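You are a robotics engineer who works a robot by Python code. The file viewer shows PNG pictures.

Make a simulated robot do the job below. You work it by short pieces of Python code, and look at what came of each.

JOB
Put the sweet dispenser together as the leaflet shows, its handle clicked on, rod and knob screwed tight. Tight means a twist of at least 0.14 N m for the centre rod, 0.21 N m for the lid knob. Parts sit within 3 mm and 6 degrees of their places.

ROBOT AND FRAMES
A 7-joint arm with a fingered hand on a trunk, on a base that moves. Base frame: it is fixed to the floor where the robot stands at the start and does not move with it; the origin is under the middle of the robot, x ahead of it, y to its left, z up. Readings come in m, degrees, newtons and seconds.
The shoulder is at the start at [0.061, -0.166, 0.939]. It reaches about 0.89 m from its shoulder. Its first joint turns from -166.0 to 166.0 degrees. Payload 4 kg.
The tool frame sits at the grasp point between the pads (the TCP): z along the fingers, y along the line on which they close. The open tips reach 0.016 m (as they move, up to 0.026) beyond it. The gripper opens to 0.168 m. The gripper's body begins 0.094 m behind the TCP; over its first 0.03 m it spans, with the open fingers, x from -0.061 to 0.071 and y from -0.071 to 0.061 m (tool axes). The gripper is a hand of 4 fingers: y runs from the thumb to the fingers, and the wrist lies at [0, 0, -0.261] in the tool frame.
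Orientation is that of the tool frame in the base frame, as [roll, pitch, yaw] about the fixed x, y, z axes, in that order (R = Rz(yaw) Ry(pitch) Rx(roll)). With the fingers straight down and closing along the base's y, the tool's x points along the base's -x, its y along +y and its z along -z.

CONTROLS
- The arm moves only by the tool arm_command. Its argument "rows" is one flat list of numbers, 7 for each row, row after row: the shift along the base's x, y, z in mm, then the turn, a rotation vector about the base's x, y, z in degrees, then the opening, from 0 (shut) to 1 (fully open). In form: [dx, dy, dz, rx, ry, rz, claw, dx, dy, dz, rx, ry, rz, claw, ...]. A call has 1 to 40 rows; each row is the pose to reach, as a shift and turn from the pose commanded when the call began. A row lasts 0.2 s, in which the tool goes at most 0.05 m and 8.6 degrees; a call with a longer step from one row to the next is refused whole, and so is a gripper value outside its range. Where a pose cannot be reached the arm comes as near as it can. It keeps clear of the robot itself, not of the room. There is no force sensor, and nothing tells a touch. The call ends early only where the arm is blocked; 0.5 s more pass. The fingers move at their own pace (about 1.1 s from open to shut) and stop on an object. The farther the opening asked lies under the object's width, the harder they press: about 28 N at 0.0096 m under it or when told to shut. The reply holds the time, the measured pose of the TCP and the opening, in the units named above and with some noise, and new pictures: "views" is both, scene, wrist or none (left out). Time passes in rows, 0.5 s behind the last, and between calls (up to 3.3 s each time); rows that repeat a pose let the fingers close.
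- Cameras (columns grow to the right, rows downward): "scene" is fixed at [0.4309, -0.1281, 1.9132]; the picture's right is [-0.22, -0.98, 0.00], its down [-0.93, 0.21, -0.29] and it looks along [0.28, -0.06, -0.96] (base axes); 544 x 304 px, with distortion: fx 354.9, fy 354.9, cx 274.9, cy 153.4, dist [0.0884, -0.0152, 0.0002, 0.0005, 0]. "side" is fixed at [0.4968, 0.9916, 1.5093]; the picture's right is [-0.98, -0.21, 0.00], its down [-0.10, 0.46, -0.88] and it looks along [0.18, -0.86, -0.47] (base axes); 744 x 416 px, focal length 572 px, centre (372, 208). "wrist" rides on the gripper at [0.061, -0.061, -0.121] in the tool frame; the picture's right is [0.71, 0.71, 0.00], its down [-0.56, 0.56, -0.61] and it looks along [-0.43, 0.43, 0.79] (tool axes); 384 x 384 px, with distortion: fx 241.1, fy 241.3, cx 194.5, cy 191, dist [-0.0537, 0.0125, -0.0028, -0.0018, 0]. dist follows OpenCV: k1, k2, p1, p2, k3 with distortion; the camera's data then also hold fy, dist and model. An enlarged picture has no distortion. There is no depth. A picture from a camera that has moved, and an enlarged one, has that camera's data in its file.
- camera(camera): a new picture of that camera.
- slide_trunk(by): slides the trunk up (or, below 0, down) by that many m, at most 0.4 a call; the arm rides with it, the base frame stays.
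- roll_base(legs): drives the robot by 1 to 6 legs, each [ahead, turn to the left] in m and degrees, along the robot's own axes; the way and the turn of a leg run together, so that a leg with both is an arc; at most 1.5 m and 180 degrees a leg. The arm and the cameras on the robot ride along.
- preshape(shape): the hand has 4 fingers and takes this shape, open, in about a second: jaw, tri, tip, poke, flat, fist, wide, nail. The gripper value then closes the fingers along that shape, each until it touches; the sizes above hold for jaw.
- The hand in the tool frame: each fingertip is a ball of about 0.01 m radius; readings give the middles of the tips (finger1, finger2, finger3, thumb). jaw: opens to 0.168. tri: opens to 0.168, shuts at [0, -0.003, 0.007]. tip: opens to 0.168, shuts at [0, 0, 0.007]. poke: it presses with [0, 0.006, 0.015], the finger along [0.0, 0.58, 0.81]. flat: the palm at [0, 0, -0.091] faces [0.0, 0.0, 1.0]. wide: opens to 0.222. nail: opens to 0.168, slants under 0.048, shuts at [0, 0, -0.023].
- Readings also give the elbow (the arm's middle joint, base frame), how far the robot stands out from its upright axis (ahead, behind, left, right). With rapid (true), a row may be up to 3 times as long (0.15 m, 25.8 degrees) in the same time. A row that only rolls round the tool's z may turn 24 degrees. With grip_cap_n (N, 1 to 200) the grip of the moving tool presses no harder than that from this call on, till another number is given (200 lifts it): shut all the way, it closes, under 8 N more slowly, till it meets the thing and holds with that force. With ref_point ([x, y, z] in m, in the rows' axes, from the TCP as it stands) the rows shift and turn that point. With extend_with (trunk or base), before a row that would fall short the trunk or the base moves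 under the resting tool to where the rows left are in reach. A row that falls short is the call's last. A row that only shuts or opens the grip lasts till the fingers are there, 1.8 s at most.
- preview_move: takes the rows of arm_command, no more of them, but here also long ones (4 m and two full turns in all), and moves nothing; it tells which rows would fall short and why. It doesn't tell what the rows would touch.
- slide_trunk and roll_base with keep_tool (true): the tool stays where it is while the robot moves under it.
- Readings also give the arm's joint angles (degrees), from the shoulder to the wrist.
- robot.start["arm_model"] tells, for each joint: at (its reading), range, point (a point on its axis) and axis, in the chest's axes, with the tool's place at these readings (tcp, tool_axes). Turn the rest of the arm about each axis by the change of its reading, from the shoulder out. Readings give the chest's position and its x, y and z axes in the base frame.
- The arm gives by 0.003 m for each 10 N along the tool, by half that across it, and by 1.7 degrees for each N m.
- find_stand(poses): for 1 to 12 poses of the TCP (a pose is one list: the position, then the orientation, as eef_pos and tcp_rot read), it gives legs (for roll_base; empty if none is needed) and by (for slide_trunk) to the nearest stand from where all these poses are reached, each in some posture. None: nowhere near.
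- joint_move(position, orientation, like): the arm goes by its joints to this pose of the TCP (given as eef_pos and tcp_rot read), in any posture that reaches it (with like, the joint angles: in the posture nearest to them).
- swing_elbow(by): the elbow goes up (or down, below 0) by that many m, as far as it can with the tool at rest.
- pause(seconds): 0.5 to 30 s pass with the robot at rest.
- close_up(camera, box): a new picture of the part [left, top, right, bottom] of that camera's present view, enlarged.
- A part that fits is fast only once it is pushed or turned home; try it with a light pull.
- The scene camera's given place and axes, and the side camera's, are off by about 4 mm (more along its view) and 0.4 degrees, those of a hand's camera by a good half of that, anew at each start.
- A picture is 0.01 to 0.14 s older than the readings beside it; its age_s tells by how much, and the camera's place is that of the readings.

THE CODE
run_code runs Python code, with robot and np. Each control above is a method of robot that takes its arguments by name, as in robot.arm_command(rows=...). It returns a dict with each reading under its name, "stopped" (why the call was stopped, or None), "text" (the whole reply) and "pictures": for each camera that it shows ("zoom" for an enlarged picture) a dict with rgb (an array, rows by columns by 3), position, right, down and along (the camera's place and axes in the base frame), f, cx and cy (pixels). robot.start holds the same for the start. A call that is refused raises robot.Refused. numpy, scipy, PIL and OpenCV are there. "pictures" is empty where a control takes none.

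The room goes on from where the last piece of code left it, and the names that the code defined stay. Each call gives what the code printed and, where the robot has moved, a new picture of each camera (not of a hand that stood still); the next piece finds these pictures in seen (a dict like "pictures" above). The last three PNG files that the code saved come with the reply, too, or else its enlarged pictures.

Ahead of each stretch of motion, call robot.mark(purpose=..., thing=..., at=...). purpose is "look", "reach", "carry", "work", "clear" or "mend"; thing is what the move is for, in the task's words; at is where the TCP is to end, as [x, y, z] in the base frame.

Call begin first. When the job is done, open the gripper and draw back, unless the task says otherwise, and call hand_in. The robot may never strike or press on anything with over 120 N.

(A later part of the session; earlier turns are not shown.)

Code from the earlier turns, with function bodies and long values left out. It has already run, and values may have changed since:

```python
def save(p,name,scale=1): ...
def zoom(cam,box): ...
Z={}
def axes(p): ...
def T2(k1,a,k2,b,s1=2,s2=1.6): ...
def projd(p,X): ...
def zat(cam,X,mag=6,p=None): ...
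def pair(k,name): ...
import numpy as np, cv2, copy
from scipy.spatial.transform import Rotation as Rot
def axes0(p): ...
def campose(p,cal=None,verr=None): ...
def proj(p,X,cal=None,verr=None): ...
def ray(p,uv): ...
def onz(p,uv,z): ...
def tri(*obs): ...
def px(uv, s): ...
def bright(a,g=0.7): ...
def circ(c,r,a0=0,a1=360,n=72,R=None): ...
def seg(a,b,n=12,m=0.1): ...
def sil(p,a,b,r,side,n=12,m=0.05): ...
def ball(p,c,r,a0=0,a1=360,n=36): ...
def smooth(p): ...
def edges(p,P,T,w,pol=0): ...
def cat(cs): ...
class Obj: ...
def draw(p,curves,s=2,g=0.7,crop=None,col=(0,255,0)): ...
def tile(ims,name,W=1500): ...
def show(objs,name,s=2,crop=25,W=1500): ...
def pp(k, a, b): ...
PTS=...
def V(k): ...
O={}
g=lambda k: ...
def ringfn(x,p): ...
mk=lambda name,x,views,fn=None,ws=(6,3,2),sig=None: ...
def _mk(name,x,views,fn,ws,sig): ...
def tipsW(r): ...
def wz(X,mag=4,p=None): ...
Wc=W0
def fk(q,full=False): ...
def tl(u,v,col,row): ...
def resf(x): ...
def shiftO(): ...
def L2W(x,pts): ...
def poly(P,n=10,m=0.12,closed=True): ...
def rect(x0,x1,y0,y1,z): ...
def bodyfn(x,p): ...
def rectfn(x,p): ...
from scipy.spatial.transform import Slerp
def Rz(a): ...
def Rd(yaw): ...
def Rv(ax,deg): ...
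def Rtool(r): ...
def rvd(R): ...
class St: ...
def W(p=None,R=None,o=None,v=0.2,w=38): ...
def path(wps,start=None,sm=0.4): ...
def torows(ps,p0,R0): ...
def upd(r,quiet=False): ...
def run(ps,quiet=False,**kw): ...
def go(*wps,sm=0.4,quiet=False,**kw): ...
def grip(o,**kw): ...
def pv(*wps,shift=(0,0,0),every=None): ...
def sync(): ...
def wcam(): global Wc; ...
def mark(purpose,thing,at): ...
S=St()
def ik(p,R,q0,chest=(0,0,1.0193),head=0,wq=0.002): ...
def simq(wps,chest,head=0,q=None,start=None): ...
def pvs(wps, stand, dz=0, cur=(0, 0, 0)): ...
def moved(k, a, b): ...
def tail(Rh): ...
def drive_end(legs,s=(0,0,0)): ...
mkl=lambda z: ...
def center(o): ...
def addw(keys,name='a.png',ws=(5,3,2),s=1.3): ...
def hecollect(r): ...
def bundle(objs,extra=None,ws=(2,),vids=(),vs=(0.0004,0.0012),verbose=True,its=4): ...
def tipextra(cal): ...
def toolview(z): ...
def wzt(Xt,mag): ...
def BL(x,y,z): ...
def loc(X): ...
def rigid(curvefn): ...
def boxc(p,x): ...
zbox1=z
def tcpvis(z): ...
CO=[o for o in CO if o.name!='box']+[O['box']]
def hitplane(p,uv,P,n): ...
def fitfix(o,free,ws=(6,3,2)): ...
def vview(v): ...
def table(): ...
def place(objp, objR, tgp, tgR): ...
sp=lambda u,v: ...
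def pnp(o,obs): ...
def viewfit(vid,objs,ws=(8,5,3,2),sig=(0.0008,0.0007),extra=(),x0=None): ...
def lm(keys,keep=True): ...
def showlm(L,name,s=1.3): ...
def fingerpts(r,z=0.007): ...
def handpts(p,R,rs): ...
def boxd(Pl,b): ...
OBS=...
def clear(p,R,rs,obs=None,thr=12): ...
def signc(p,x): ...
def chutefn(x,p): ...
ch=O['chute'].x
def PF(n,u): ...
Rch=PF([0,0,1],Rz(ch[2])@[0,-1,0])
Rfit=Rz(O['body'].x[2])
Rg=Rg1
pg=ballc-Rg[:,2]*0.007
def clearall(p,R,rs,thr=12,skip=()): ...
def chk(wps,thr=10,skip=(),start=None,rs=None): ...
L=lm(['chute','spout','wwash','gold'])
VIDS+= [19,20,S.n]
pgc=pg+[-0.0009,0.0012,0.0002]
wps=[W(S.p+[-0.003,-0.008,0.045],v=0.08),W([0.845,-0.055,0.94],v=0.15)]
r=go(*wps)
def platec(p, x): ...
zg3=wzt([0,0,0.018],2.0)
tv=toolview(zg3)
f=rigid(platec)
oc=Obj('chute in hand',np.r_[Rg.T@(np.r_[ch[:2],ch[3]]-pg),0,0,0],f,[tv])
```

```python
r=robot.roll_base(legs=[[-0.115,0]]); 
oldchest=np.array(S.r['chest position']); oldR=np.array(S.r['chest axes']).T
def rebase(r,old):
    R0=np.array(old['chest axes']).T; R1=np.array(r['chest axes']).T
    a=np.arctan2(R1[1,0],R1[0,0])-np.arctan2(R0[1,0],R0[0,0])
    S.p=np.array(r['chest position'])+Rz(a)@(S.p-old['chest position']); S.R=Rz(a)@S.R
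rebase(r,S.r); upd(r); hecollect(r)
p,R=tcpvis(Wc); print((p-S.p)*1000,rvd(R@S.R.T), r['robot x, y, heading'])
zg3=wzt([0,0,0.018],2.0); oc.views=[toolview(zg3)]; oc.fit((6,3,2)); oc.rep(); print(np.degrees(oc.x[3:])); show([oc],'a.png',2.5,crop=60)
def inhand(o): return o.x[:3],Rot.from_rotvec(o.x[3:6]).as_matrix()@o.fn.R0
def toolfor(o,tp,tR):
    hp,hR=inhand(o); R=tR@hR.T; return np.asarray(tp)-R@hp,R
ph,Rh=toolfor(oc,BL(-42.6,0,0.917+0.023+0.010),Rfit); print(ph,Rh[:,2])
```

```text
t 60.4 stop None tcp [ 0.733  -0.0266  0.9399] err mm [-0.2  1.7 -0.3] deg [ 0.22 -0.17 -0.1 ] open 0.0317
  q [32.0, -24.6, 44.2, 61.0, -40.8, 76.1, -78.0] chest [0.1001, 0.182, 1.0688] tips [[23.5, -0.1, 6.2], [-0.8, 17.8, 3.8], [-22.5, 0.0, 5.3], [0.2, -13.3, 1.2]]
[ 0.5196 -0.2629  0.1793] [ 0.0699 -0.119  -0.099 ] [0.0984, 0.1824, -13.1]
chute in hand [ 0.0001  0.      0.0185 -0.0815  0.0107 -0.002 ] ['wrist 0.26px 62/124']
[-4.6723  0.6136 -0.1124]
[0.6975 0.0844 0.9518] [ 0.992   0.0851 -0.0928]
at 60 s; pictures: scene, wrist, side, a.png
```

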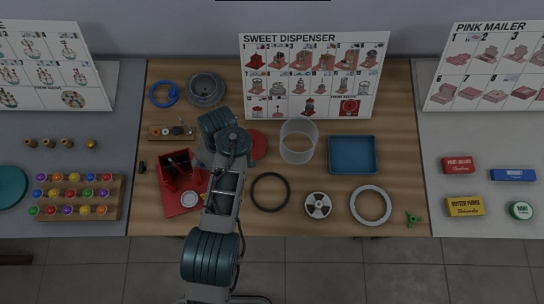

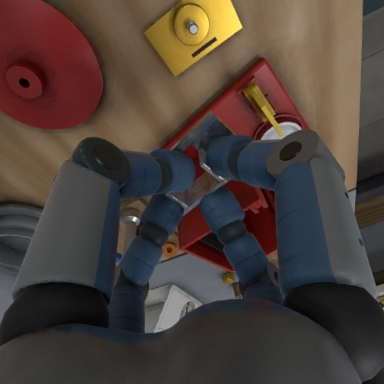

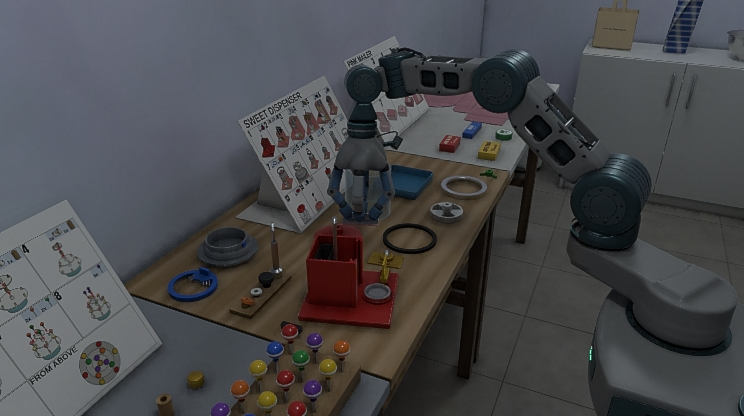

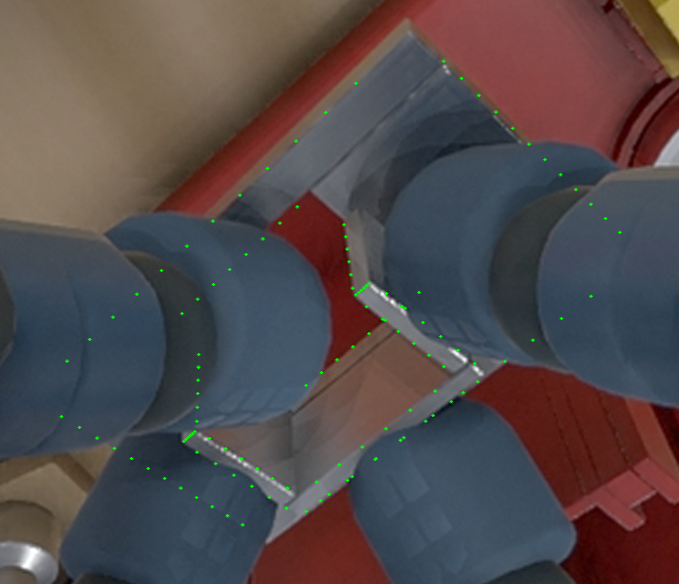

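```python
L=lm(['gold','lidhub','boss','pin']); CO+=[O['boss'],O['pin']]; viewfit(S.n,CO); VIDS.append(S.n)
def slerp(R0,R1,t): return Slerp([0,1],Rot.from_matrix([R0,R1]))(t).as_matrix()
def chkheld(wps,o,corners,thr=15):
    hp,hR=inhand(o); out={}; Rb=Rz(O['body'].x[2]);b0=np.array([O['body'].x[0],O['body'].x[1],0])
    for i,(p,R,_) in enumerate(path(wps)):
        P=p+(hp+np.array(corners)@hR.T)@R.T; Pl=(P-b0)@Rb*1000
        for k,b in OBS.items():
            d=boxd(Pl,b).min()
            if d<thr and (k not in out or d<out[k][0]): out[k]=(round(float(d),1),i+1)
    print('held clearance',out)
PC=[[0,a,b] for a in np.linspace(-.037,.037,9) for b in (-.023,0,.023)]
wps=[W([0.70,0.02,0.98],slerp(S.R,Rh,0.5),v=0.15,w=32),W(ph+[-0.01,0,0.02],Rh,v=0.15,w=32),W(ph,v=0.05)]
chk(wps,rs=[0.023]*4); chkheld(wps,oc,PC); print(pv(*wps,W(ph-[0,0,0.06]),W(ph-[0.04,0,0.05])))
```

```text
view 28 [-0.55  0.24  0.66] [ 0.     0.016 -0.024] inl 188 / 280 vis-cmd [ 1.28 -0.05 -0.17] [ 0.07 -0.13 -0.07]
clearance {} rows 24
held clearance {'wallR': (11.5, 24), 'wallL': (11.5, 24), 'lipR': (10.0, 24), 'lipL': (10.0, 24)}
every row is in reach
at 60 s; pictures: scene, wrist, side, 336_zoom.png, 337_zoom.png, 338_zoom.png
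```

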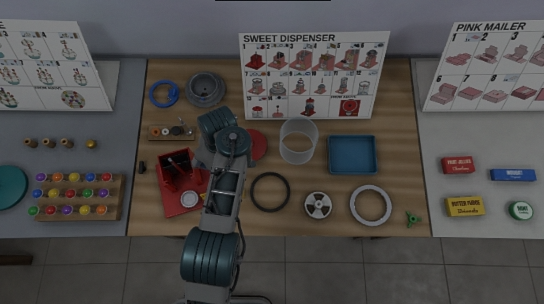

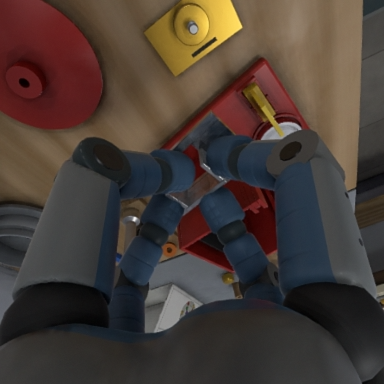

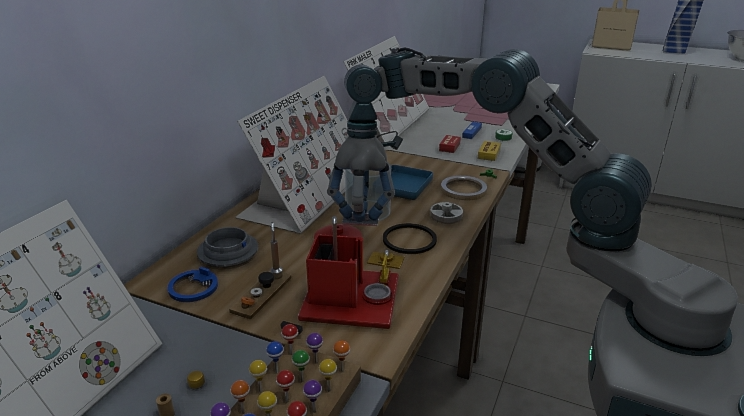

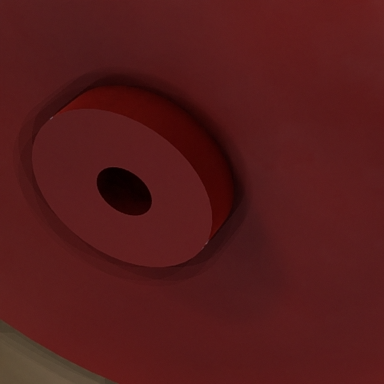

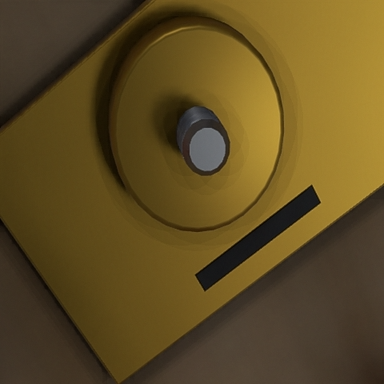

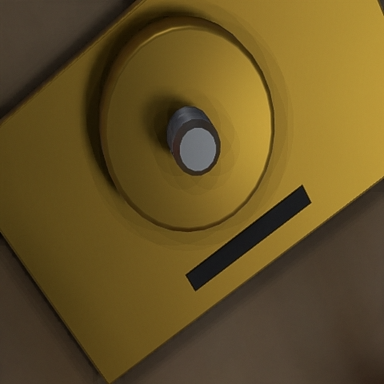

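```python
mark('carry','chute plate',ph)
r=go(*wps); hecollect(r)
def slotfn(x,p):
    b=O['body'].x; zt=b[3]; xr,xf,ys,yl,x0,x1=x; cs=[]
    for s in (1,-1):
        cs+=poly(L2W(b,[[x0,s*0.0425,zt],[x0,s*yl,zt],[xr,s*yl,zt],[xr,s*ys,zt],[xf,s*ys,zt],[xf,s*yl,zt],[x1,s*yl,zt],[x1,s*0.0466,zt],[-.036,s*0.0466,zt]]),5,0.2,closed=False)
    return cs
mk('slots',[-0.038,-0.0438,0.0377,0.0322,-0.035,-0.047],[Z['body'],Z['sbody'],zbox1],slotfn,ws=(2,2))
zs_=zat('side',BL(-41,0,0.93)); zc_=zat('scene',BL(-41,0,0.93)); zw_=wz(BL(-41,0,0.935),1.8)
fw=rigid(platec); fw.R0=Rfit; xw=np.r_[BL(-42.6,0,0.95),0,0,0]
tile([draw(v,fw(xw,v)+slotfn(O['slots'].x,v),s,crop=60) for v,s in ((zs_,2),(zc_,3),(zw_,2.2))],'a.png',1800)
```

```text
t 65.6 stop None tcp [0.6959 0.0848 0.951 ] err mm [-1.6  0.4 -0.8] deg [-0.13  0.36  0.21] open 0.0327
  q [85.7, -117.4, 43.6, 122.1, 34.2, -66.2, -146.7] chest [0.0997, 0.1823, 1.0679] tips [[23.5, -0.1, 6.2], [-0.8, 17.8, 3.8], [-22.5, 0.0, 5.3], [0.7, -13.2, 0.3]]
slots [-0.0383 -0.0438  0.0381  0.0322 -0.0345 -0.0473] ['scene 0.18px 77/80', 'side 0.33px 61/80', 'wrist 0.39px 45/80']
at 66 s; pictures: scene, wrist, side, a.png
```

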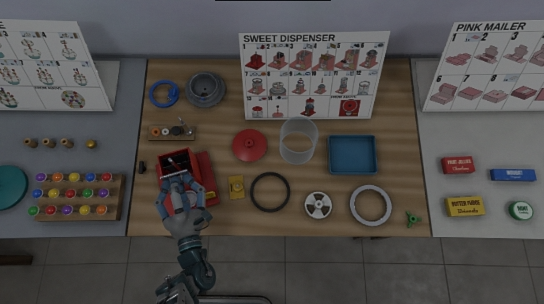

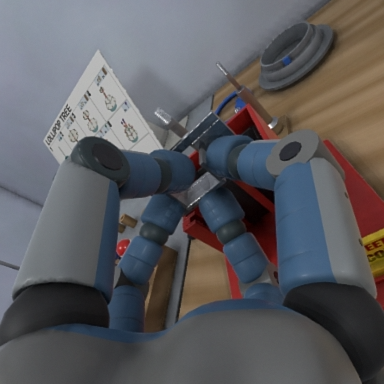

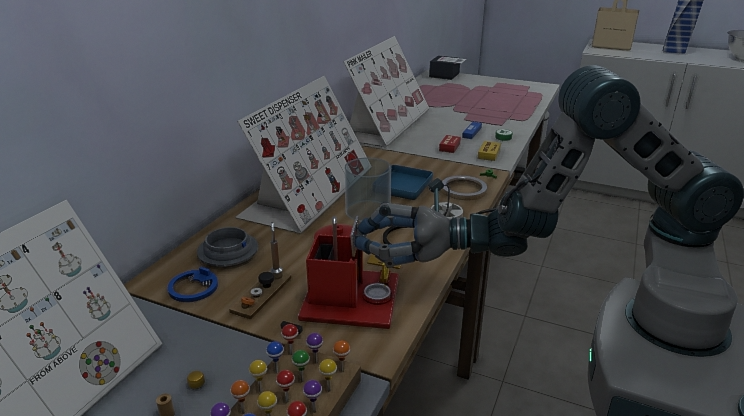

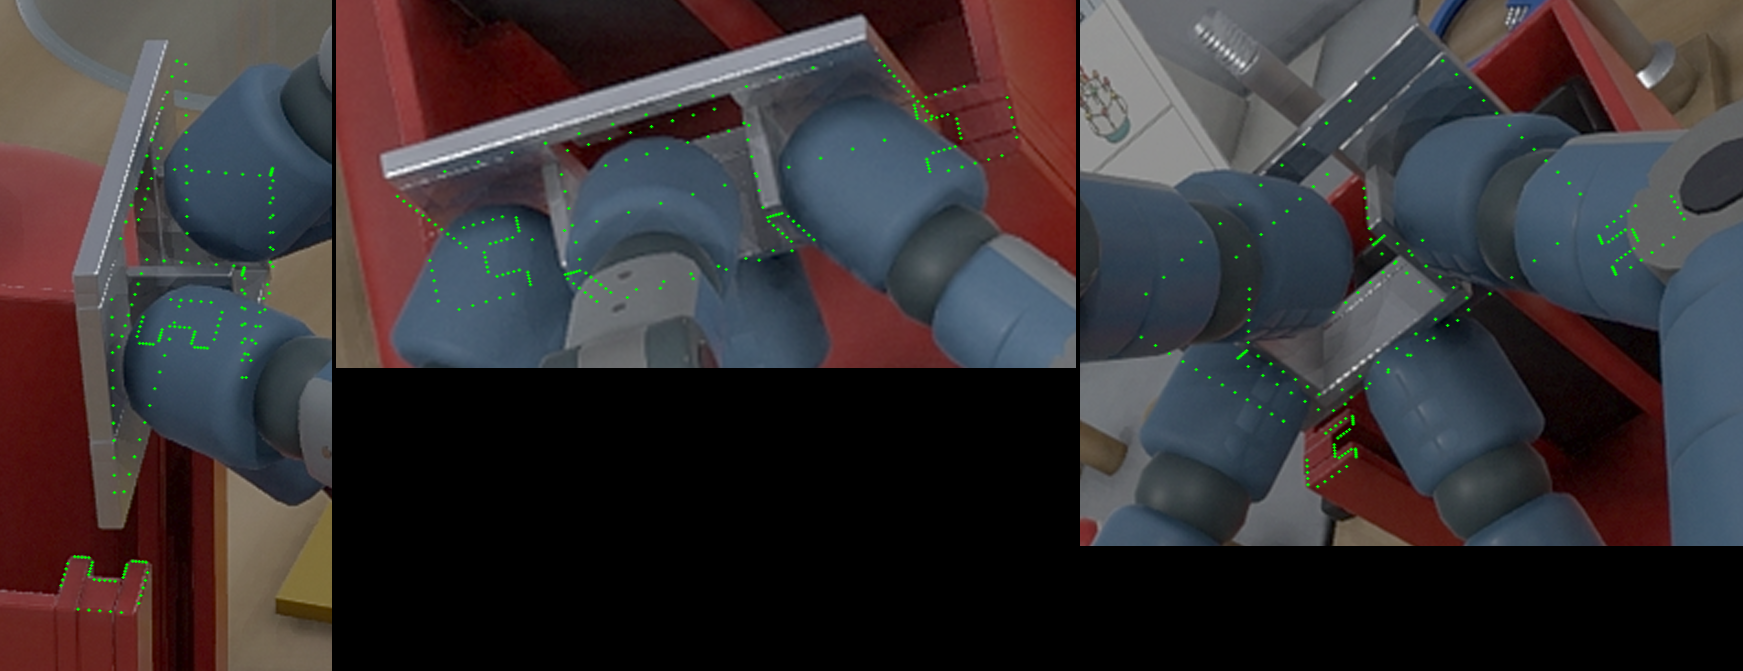

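```python
def slab(p,t=0.0035,a=0.037,b=0.023):
    top=poly(np.array([[0,a,b],[t,a,b],[t,-a,b],[0,-a,b]]),10)
    if p['cam']=='side': return top+[seg([0,a,b],[0,a,-b],14),seg([t,a,b],[t,a,-b],14),seg([0,a,-b],[t,a,-b],6)]
    if p['cam']=='scene': return top+[seg([0,-a,b],[0,-a,-b],10),seg([t,-a,b],[t,-a,-b],10),seg([0,a,b],[0,a,0],10)]
    return [seg([0,0,b],[0,-a,b]),seg([t,0,b],[t,-a,b]),seg([0,-a,b],[0,-a,0.005]),seg([t,-a,b],[t,-a,0.005])]
def chc(p,x):
    cs=slab(p); h=-0.0171; t=0.0029; w=0.017; z0=-0.0099; z1=0.0111
    if p['cam']=='wrist': cs+=[seg([h,w-t,z1],[h,w-t,z0+t],8),seg([h,w-t,z0+t],[h,-w+t,z0+t],10),seg([h,-w+t,z1],[h,-w+t,z0+t],8),seg([0,-w+t,z1],[h,-w+t,z1],6)]
    if p['cam']=='side': cs+=[seg([0,w,z1],[h,w,z1],8)]
    if p['cam']=='scene': cs+=[seg([0,s*ww,z1],[h,s*ww,z1],6) for s in (1,-1) for ww in (w,w-t)]
    return cs
O['slots'].views.append(zw_); L=lm(['body']); 
O['hop'].x[:3]=tri(*PTS['hop'])[0]
viewfit(S.n,[O['slots'],O['body']],ws=(5,3,2))
fw=rigid(chc); fw.R0=Rfit
ow=Obj('chute held',np.r_[BL(-40.0,0,0.951),Rfit@[0,np.radians(4.5),0]],fw,[zs_,zc_,zw_]); ow.fit((8,5,3,2)); ow.rep()
def report(o,pts=((0.00175,0.037,-0.023),(0.00175,-0.037,-0.023))):
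    R=Rot.from_rotvec(o.x[3:6]).as_matrix()@o.fn.R0; print('origin',loc(o.x[:3]).round(2),'rot',rvd(Rfit.T@R).round(2),[loc(o.x[:3]+R@np.array(q)).round(2) for q in pts]); return R
Rw=report(ow)
tile([draw(v,fw(ow.x,v)+slotfn(O['slots'].x,v),s,crop=60) for v,s in ((zs_,2),(zc_,3),(zw_,2.2))],'a.png',1800)
```

```text
view 29 [0.15 1.29 0.35] [-0.011  0.    -0.004] inl 78 / 204 vis-cmd [ 0.21 -0.12  0.01] [-0.14  0.33  0.19]
chute held [ 0.7167  0.0861  0.9488 -0.0088  0.0698  0.0022] ['side 0.33px 63/82', 'scene 0.28px 75/94', 'wrist 0.40px 61/80']
origin [-41.77   0.2  948.82] rot [-0.21  4.03  0.13] [array([-41.72,  37.12, 925.62]), array([-41.55, -36.88, 925.88])]
at 66 s; pictures: a.png
```

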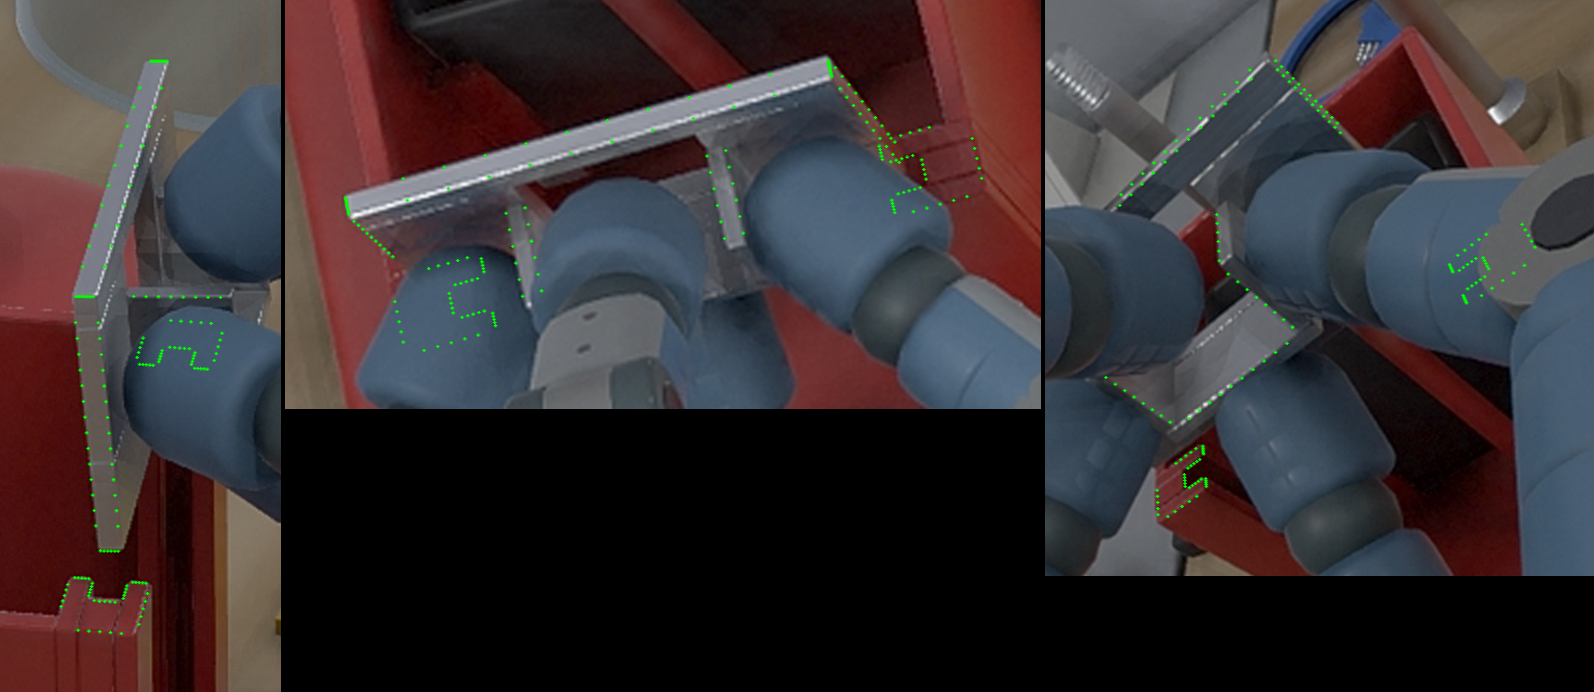

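```python
def placept(o,Rw,pt,tgt,tR):  # put the held thing's point pt at tgt, with its axes tR
    return place(o.x[:3]+Rw@np.array(pt),Rw,tgt,tR)
Rt_=Rfit@Rv([0,1,0],1.6)
p1,R1=placept(ow,Rw,[0.00175,0,-0.023],BL(-41.3,0,0.9205),Rt_)
r=go(W(p1,R1,v=0.02,w=8),W(p1-[0,0,0.007],v=0.015),sm=0.3); hecollect(r)
zs_=zat('side',BL(-41,0,0.92)); zc_=zat('scene',BL(-41,0,0.93))
x0=np.r_[BL(-41.3,0,0.9135)-Rt_@[0.00175,0,-0.023],Rot.from_matrix(Rt_@Rfit.T).as_rotvec()]
ow=Obj('chute held',x0,fw,[zs_,zc_]); ow.fit((5,3,2)); ow.rep(); Rw=report(ow)
tile([draw(v,fw(ow.x,v),s,crop=80) for v,s in ((zs_,2.5),(zc_,3))],'a.png',1800)
for dz in (0.040,0.044,0.048): print(dz,clearall(S.p-[0,0,dz],S.R,[0.023,0.018,0.023,0.013],8),clearall(S.p-[0,0,dz],S.R,[0.0285]*4,8))
```

```text
t 67.2 stop None tcp [0.6982 0.0862 0.9378] err mm [ 1.4  2.1 -0.9] deg [0.02 0.1  0.33] open 0.0327
  q [92.0, -122.4, 50.5, 115.7, 36.1, -69.5, -144.5] chest [0.0997, 0.1823, 1.0679] tips [[23.5, -0.1, 6.2], [-0.8, 17.8, 3.8], [-22.5, 0.0, 5.3], [0.7, -13.2, 0.3]]
chute held [0.7166 0.086  0.9361 0.0038 0.0231 0.0064] ['side 0.30px 58/82', 'scene 0.25px 69/94']
origin [-41.9    0.13 936.15] rot [0.32 1.3  0.36] [array([-40.91,  37.27, 913.32]), array([-40.44, -36.73, 912.91])]
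0.04 {'f1-lipR': 2.1, 'f3-lipL': 2.7} {'f1-wallR': 5.9, 'f1-lipR': -1.3, 'f2-dish': 3.4, 'f3-wallL': 6.7, 'f3-lipL': -0.7}
0.044 {'f1-lipR': 2.1, 'f2-dish': 7.3, 'f3-lipL': 2.7} {'f1-wallR': 5.9, 'f1-lipR': -1.3, 'f2-dish': -0.6, 'f3-wallL': 6.7, 'f3-lipL': -0.7}
0.048 {'f1-lipR': 2.1, 'f2-dish': 3.3, 'f3-lipL': 2.7} {'f1-wallR': 5.9, 'f1-lipR': -1.3, 'f2-plate': 6.6, 'f2-dish': -4.6, 'f3-wallL': 6.7, 'f3-lipL': -0.7}
at 67 s; pictures: scene, wrist, side, a.png
```

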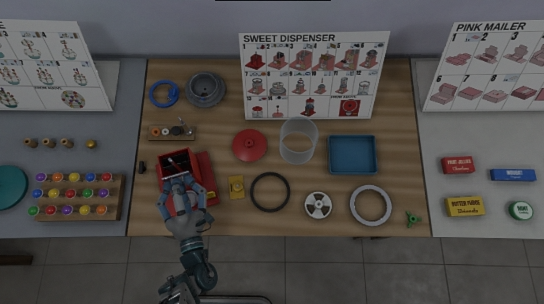

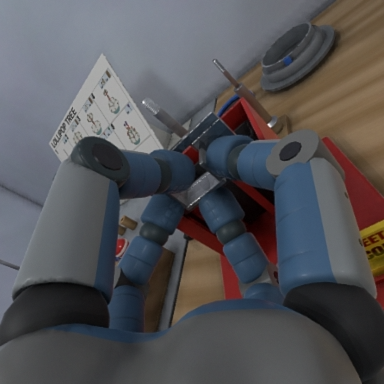

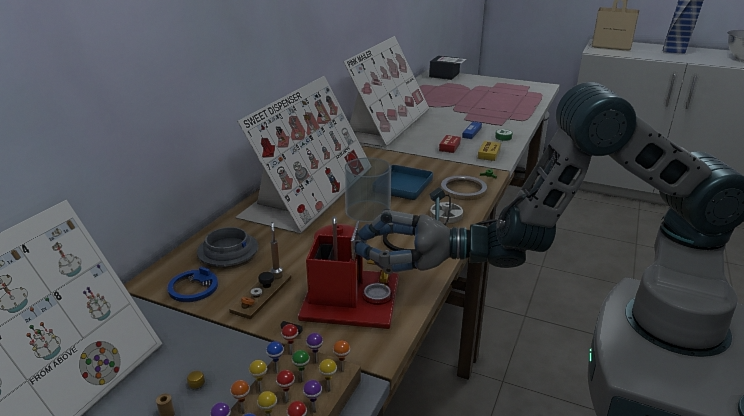

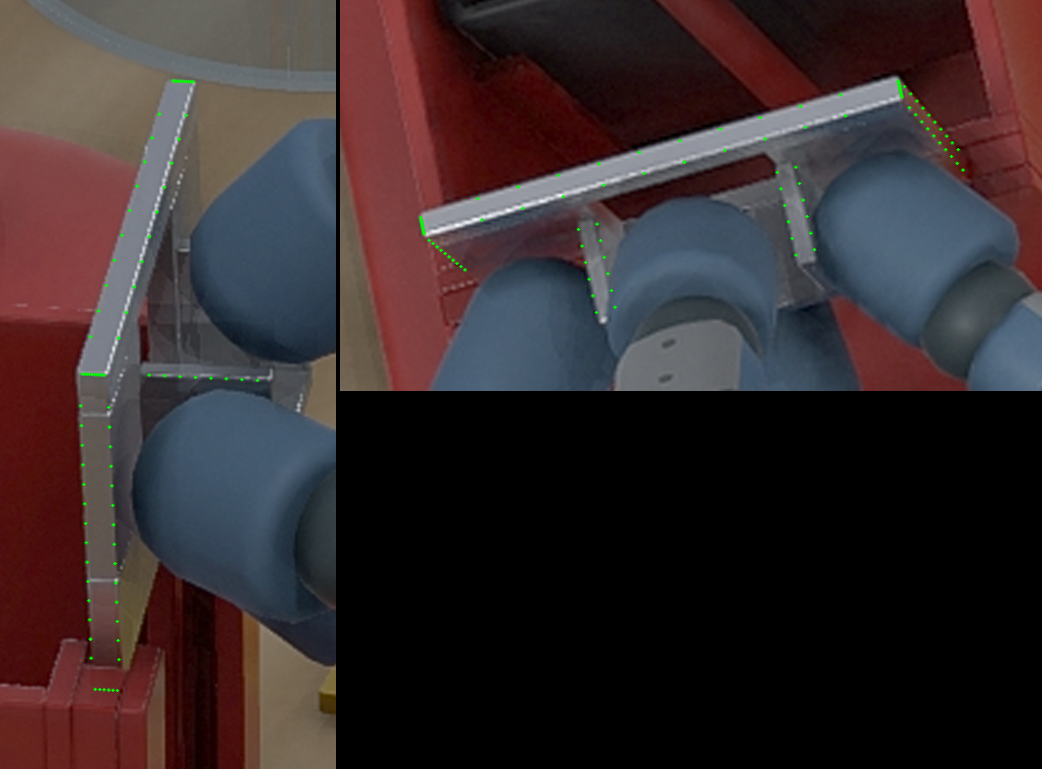

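```python
p1=S.p+Rfit@[-0.0011,-0.0002,0]
mark('carry','chute plate',p1-[0,0,0.042])
r=go(W(p1-[0,0,0.004],v=0.02),W(p1-[0,0,0.0425],v=0.035),sm=0.3); hecollect(r)
zs_=zat('side',BL(-60,0,0.885),4.5); zc_=zat('scene',BL(-41,0,0.90))
tile([draw(zs_,[],1.6),draw(zc_,[],2)],'a.png',1300)
```

```text
t 69.5 stop None tcp [0.6956 0.0856 0.8971] err mm [-0.1  1.7  0.9] deg [0.02 0.1  0.33] open 0.0326
  q [96.4, -125.8, 60.2, 108.1, 37.3, -71.8, -143.0] chest [0.0997, 0.1823, 1.0679] tips [[23.7, -0.2, 3.6], [-0.8, 17.8, 3.8], [-22.5, 0.0, 5.3], [0.7, -13.2, 0.3]]
at 69 s; pictures: scene, wrist, side, a.png
```

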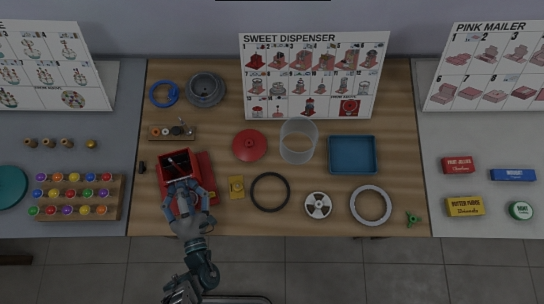

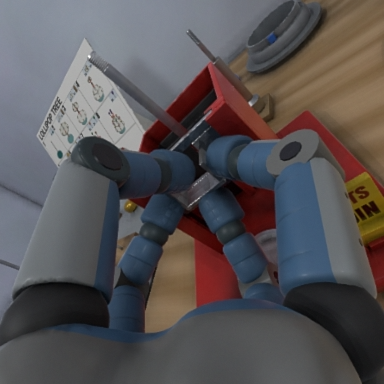

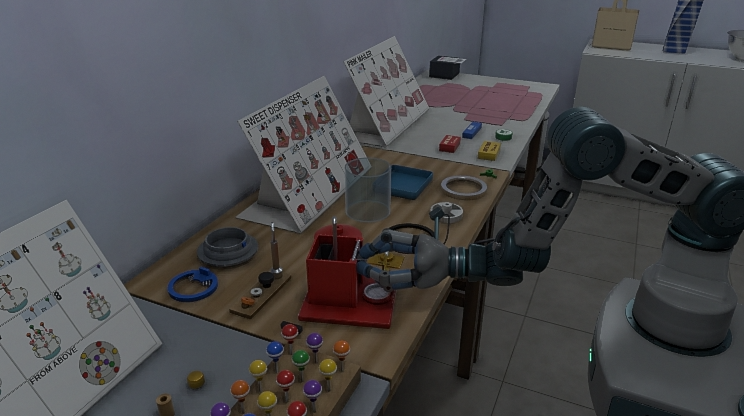

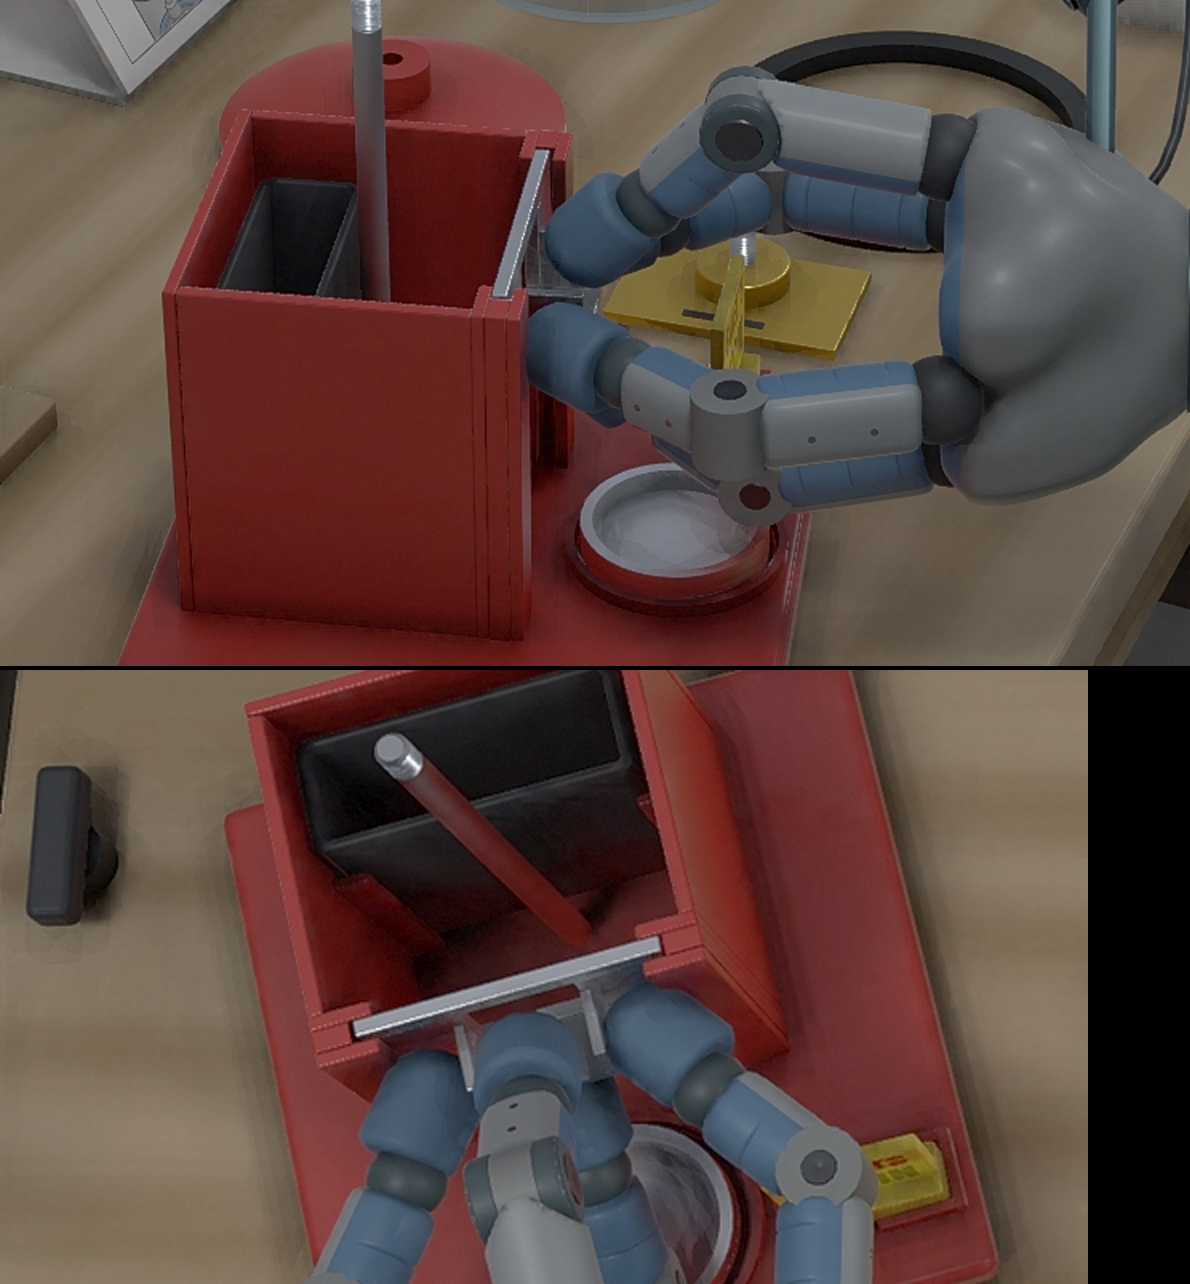

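```python
pb=S.p+Rfit@[-0.03,0,0.008]
mark('clear','chute plate',pb)
r=go(W(S.p+Rfit@[-0.0005,0,0.0025],None,0.0365,v=0.01),W(S.p+Rfit@[-0.002,0,0.003],None,0.037,v=0.004),W(pb,None,0.037,v=0.04),sm=0.2); hecollect(r)
zs_=zat('side',BL(-60,0,0.86),4.5); zw_=wz(BL(-42,0,0.85),1.6)
xw=np.r_[BL(-42.6,0,0.836),0,0,0]; fp=rigid(platec); fp.R0=Rfit
tile([draw(zs_,fp(xw,zs_),1.5),draw(zw_,fp(xw,zw_),2)],'a.png',1900)
```

```text
t 71.5 stop None tcp [0.6643 0.0841 0.904 ] err mm [-1.5  2.5 -0.2] deg [0.03 0.   0.33] open 0.0368
  q [103.6, -132.1, 57.9, 112.3, 38.6, -73.8, -141.5] chest [0.0996, 0.1824, 1.0679] tips [[28.7, -0.2, 6.6], [0.3, 28.5, 5.9], [-27.6, 0.5, 6.7], [-0.4, -27.9, 7.2]]
at 72 s; pictures: scene, wrist, side, a.png
```

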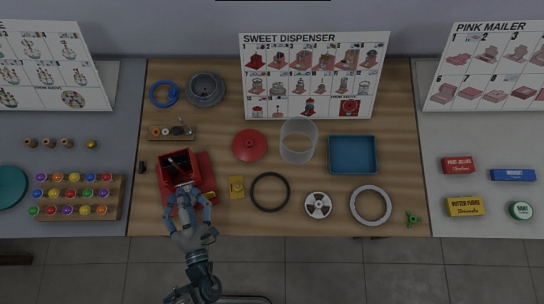

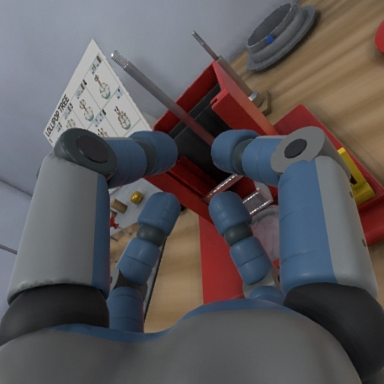

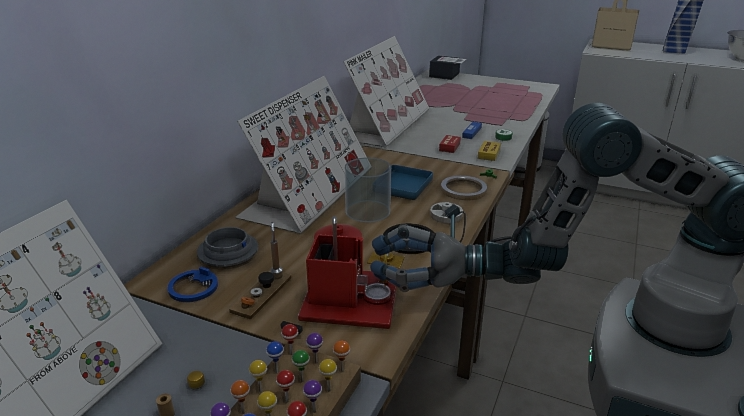

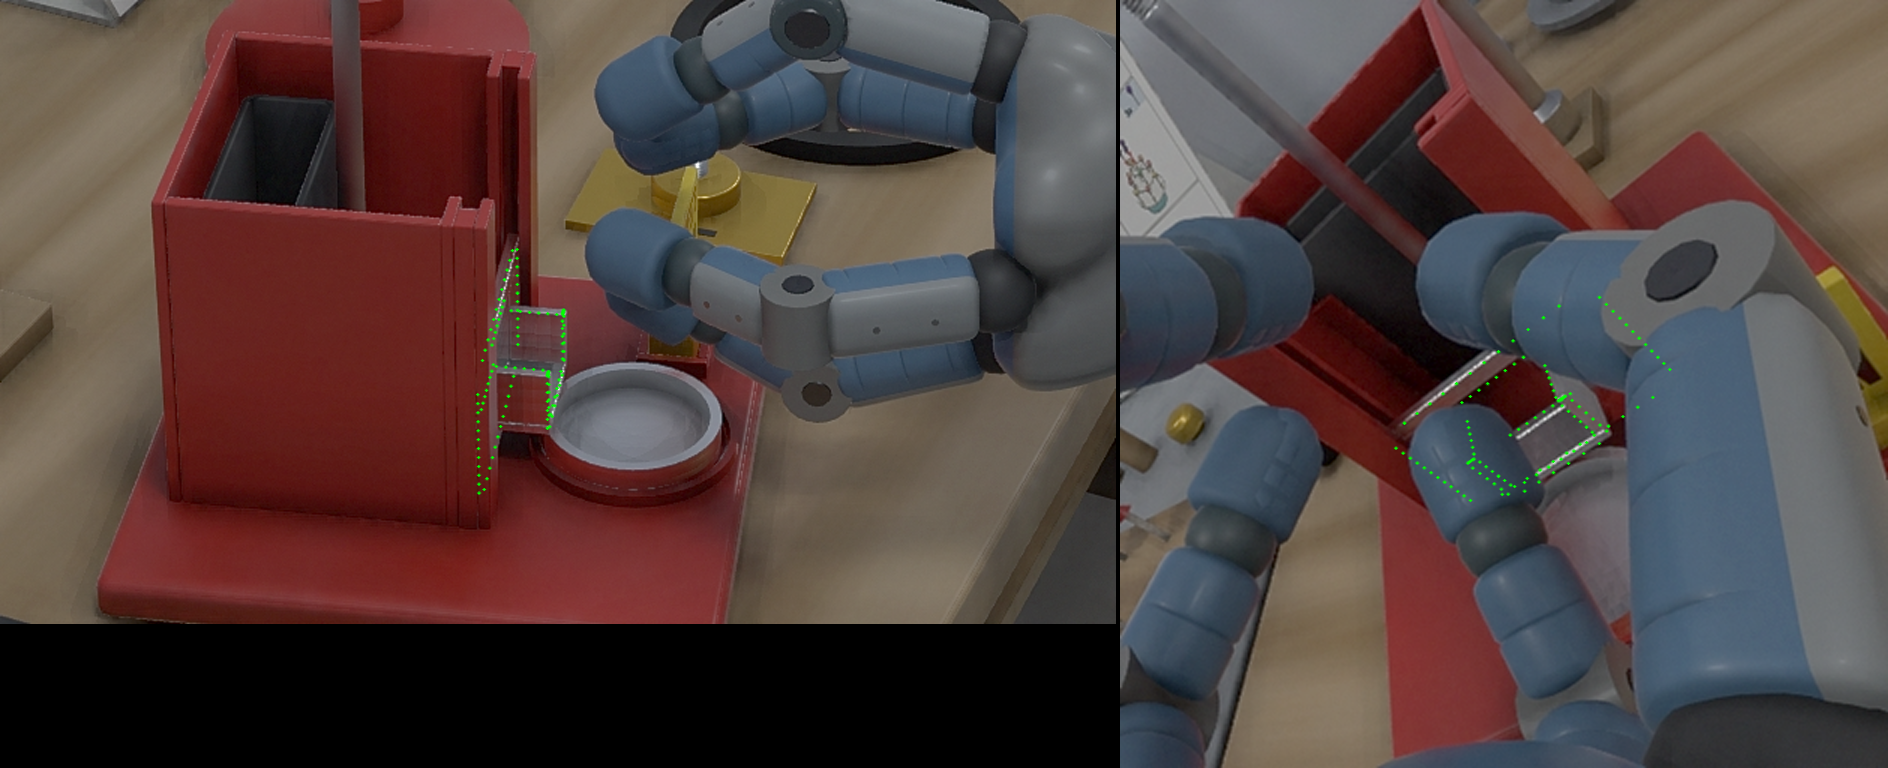

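```python
OBS['chute']=[-60,-39,-17,17,813,847]; OBS['plate1']=[-43,-39,-37,37,813,859]
g_=O['gold'].x; bo=O['pin'].x
Rgo=PF([0,0,1],Rz(g_[2])@[0,1,0]); Rg=Rd(np.degrees(g_[2])-90)
pg=np.array([bo[0],bo[1],g_[3]+0.0088+0.007]); Rin=Rfit@Rgo.T@Rg; print(Rin.round(2))
wps=[W([0.655,0.04,0.95],slerp(S.R,Rd(10),0.55),v=0.15),W([0.672,-0.04,0.93],Rd(-15),v=0.15),W(pg+[0,0,0.035],Rg,0.042,v=0.15)]
chk(wps+[W(pg)],thr=12)
nxt=[W(pg),W(pg+[-0.01,0,0.085],v=0.12),W([0.675,0.02,0.965],slerp(Rg,Rin,0.55)),W(BL(-68,0,0.965),Rin),W(BL(-58.5,0,0.945)),W(BL(-58.5,0,0.895)),W(BL(-90,0,0.905))]
print(pv(*wps,*nxt)); chk(nxt,start=(pg+[0,0,0.035],Rg,0.024),thr=12)
```

```text
[[-0.    0.07  1.  ]
 [ 0.   -1.    0.07]
 [ 1.    0.    0.  ]]
clearance {'f1-sign': (5.6, 31), 'f1-table': (2.7, 31), 'f2-table': (2.7, 31), 'f3-table': (2.7, 31), 'th-table': (2.7, 31)} rows 31
every row is in reach
clearance {'f2-lipR': (6.0, 23), 'th-lipL': (6.1, 23)} rows 25
at 72 s; pictures: scene, wrist, side
```

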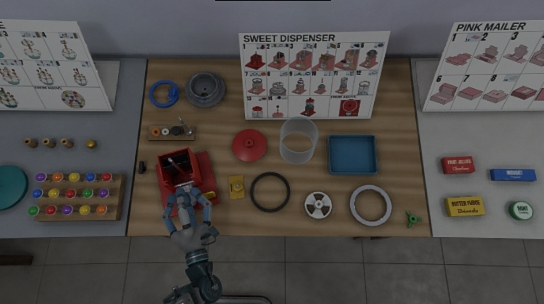

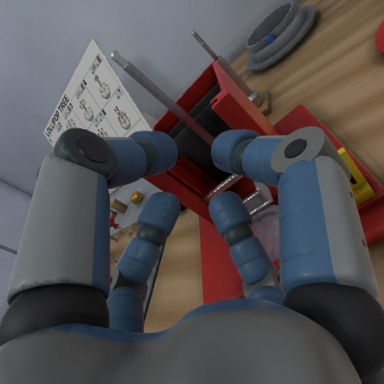

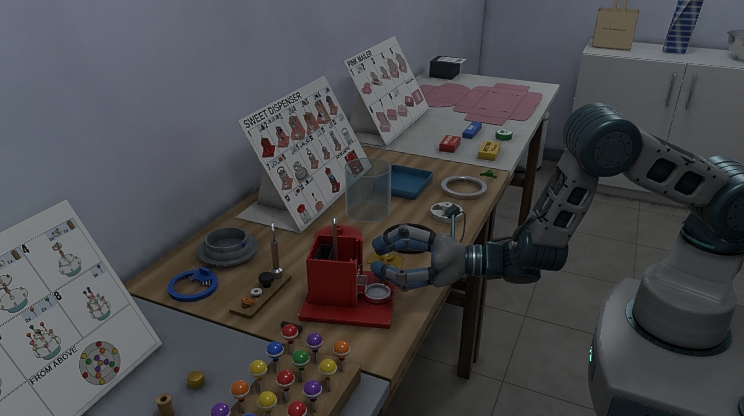

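```python
wps[-1]['o']=0.039
mark('reach','coin plate',pg)
r=go(*wps); hecollect(r)
L=lm(['gold','boss','pin','gasket']); viewfit(S.n,CO,ws=(12,6,3,2)); showlm(L,'a.png'); VIDS.append(S.n)
```

```text
t 78.1 stop None tcp [ 0.6852 -0.0686  0.8528] err mm [ 0.  -0.2 -0.6] deg [-0.19  0.12 -0.17] open 0.0383
  q [57.6, -61.6, 46.0, 73.8, 0.4, 60.3, -4.6] chest [0.0997, 0.1823, 1.0684] tips [[28.3, -0.4, 7.6], [-0.1, 28.7, 7.2], [-29.0, 0.4, 6.9], [-0.9, -29.5, 7.6]]
view 33 [-0.06  0.33  0.29] [-0.001  0.001  0.   ] inl 154 / 280 vis-cmd [ 1.09  0.2  -0.41] [-0.17  0.14 -0.12]
at 78 s; pictures: scene, wrist, side, a.png
```

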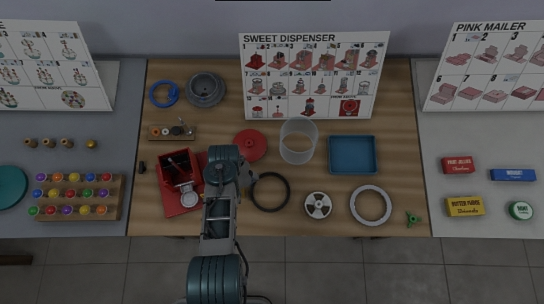

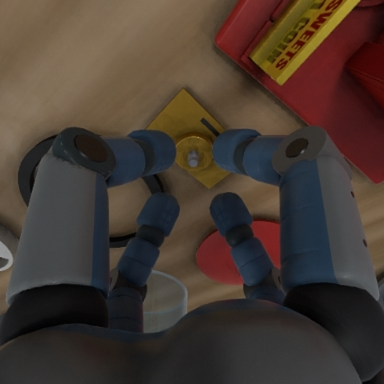

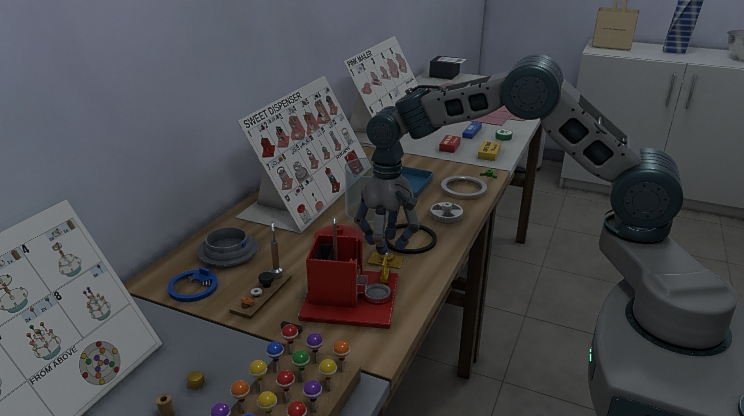

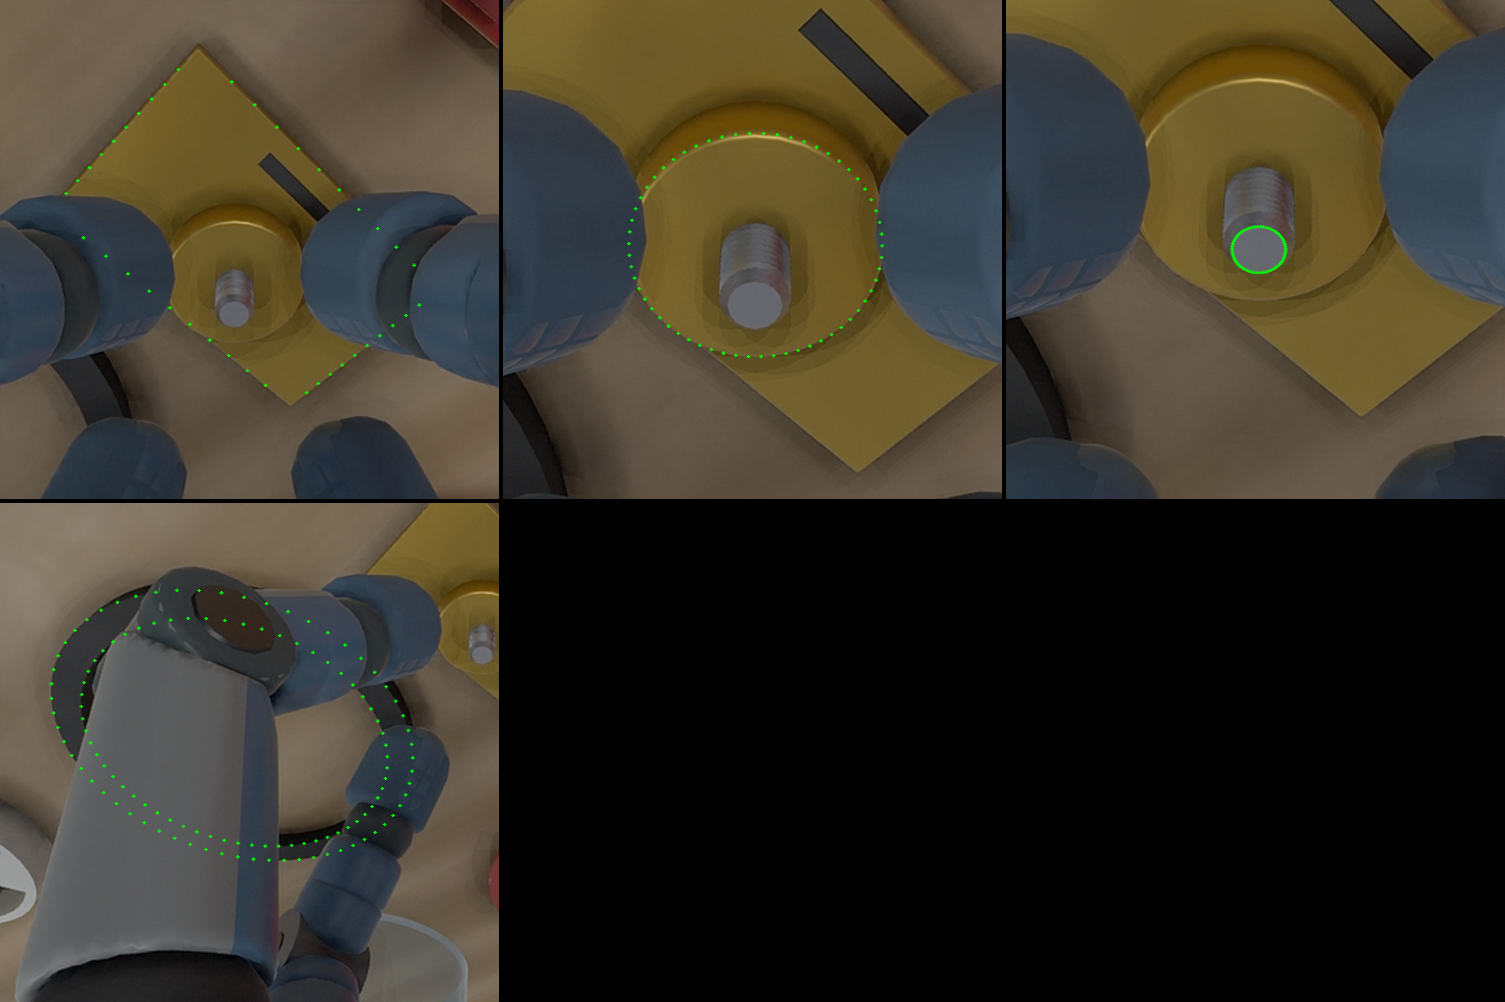

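```python
pgc=np.array([bo[0]-0.0010,bo[1]-0.0002,0.8179])
r=go(W(pgc,Rg,0.038,v=0.06))
r=grip(0.021,grip_cap_n=16); hecollect(r)
mark('carry','coin plate',BL(-58.5,0,0.945))
r=go(W(S.p+[0,-0.001,0.02],v=0.04),sm=0.3); hecollect(r)
def goldc(p,x):
    a,b=0.037,0.023; Ry=np.array([[0,0,1],[0,1,0],[-1,0,0.]])
    return poly(np.array([[0,a,b],[0,-a,b],[0,-a,-b],[0,a,-b]]),14)+[circ([-0.0204,0,-0.005],0.003,n=24,R=Ry),circ([-0.0079,0,-0.005],0.0148,n=40,R=Ry)]
zg4=wzt([0,0,0.012],2.0); f=rigid(goldc); f.R0=Rg.T@Rgo
og=Obj('gold in hand',np.r_[Rg.T@(np.r_[g_[:2],g_[3]]-pg),0,0,0],f,[toolview(zg4)]); print(og.x); og.fit((8,5,3,2)); og.rep(); print(np.degrees(og.x[3:])); show([og],'a.png',2.5,crop=60)
```

```text
t 79.4 stop None tcp [ 0.6843 -0.068   0.821 ] err mm [0.1 0.6 3.1] deg [-0.21 -0.08  0.03] open 0.0388
  q [57.6, -61.5, 49.2, 74.9, 0.3, 55.8, -4.7] chest [0.0986, 0.1825, 1.0681] tips [[28.3, -0.4, 7.6], [0.4, 27.3, 8.1], [-29.0, 0.4, 6.9], [0.0, -29.6, 6.8]]
t 80.1 stop None tcp [ 0.6841 -0.0677  0.8209] err mm [-0.1  0.9  3. ] deg [-0.2   0.02  0.03] open 0.0289
  q [57.6, -61.5, 49.2, 74.9, 0.3, 55.8, -4.7] chest [0.0987, 0.1825, 1.068] tips [[27.4, 0.4, 7.4], [1.0, 21.9, 6.2], [-22.3, 0.0, 6.2], [0.3, -23.5, 5.5]]
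t 81.6 stop None tcp [ 0.6838 -0.068   0.8383] err mm [-0.4  1.6  0.4] deg [-0.19  0.12 -0.17] open 0.0219
  q [58.8, -62.8, 47.9, 73.4, 0.4, 58.7, -4.7] chest [0.0993, 0.1819, 1.0676] tips [[17.6, -0.3, 5.8], [0.2, 16.2, 5.6], [-16.2, 0.0, 5.4], [0.5, -18.5, 4.9]]
[ 0.005  -0.      0.0158  0.      0.      0.    ]
gold in hand [ 0.0038  0.0015  0.0206 -0.0428 -0.0205 -0.0336] ['wrist 0.58px 26/120']
[-2.4531 -1.1725 -1.9277]
at 82 s; pictures: scene, wrist, side, a.png
```

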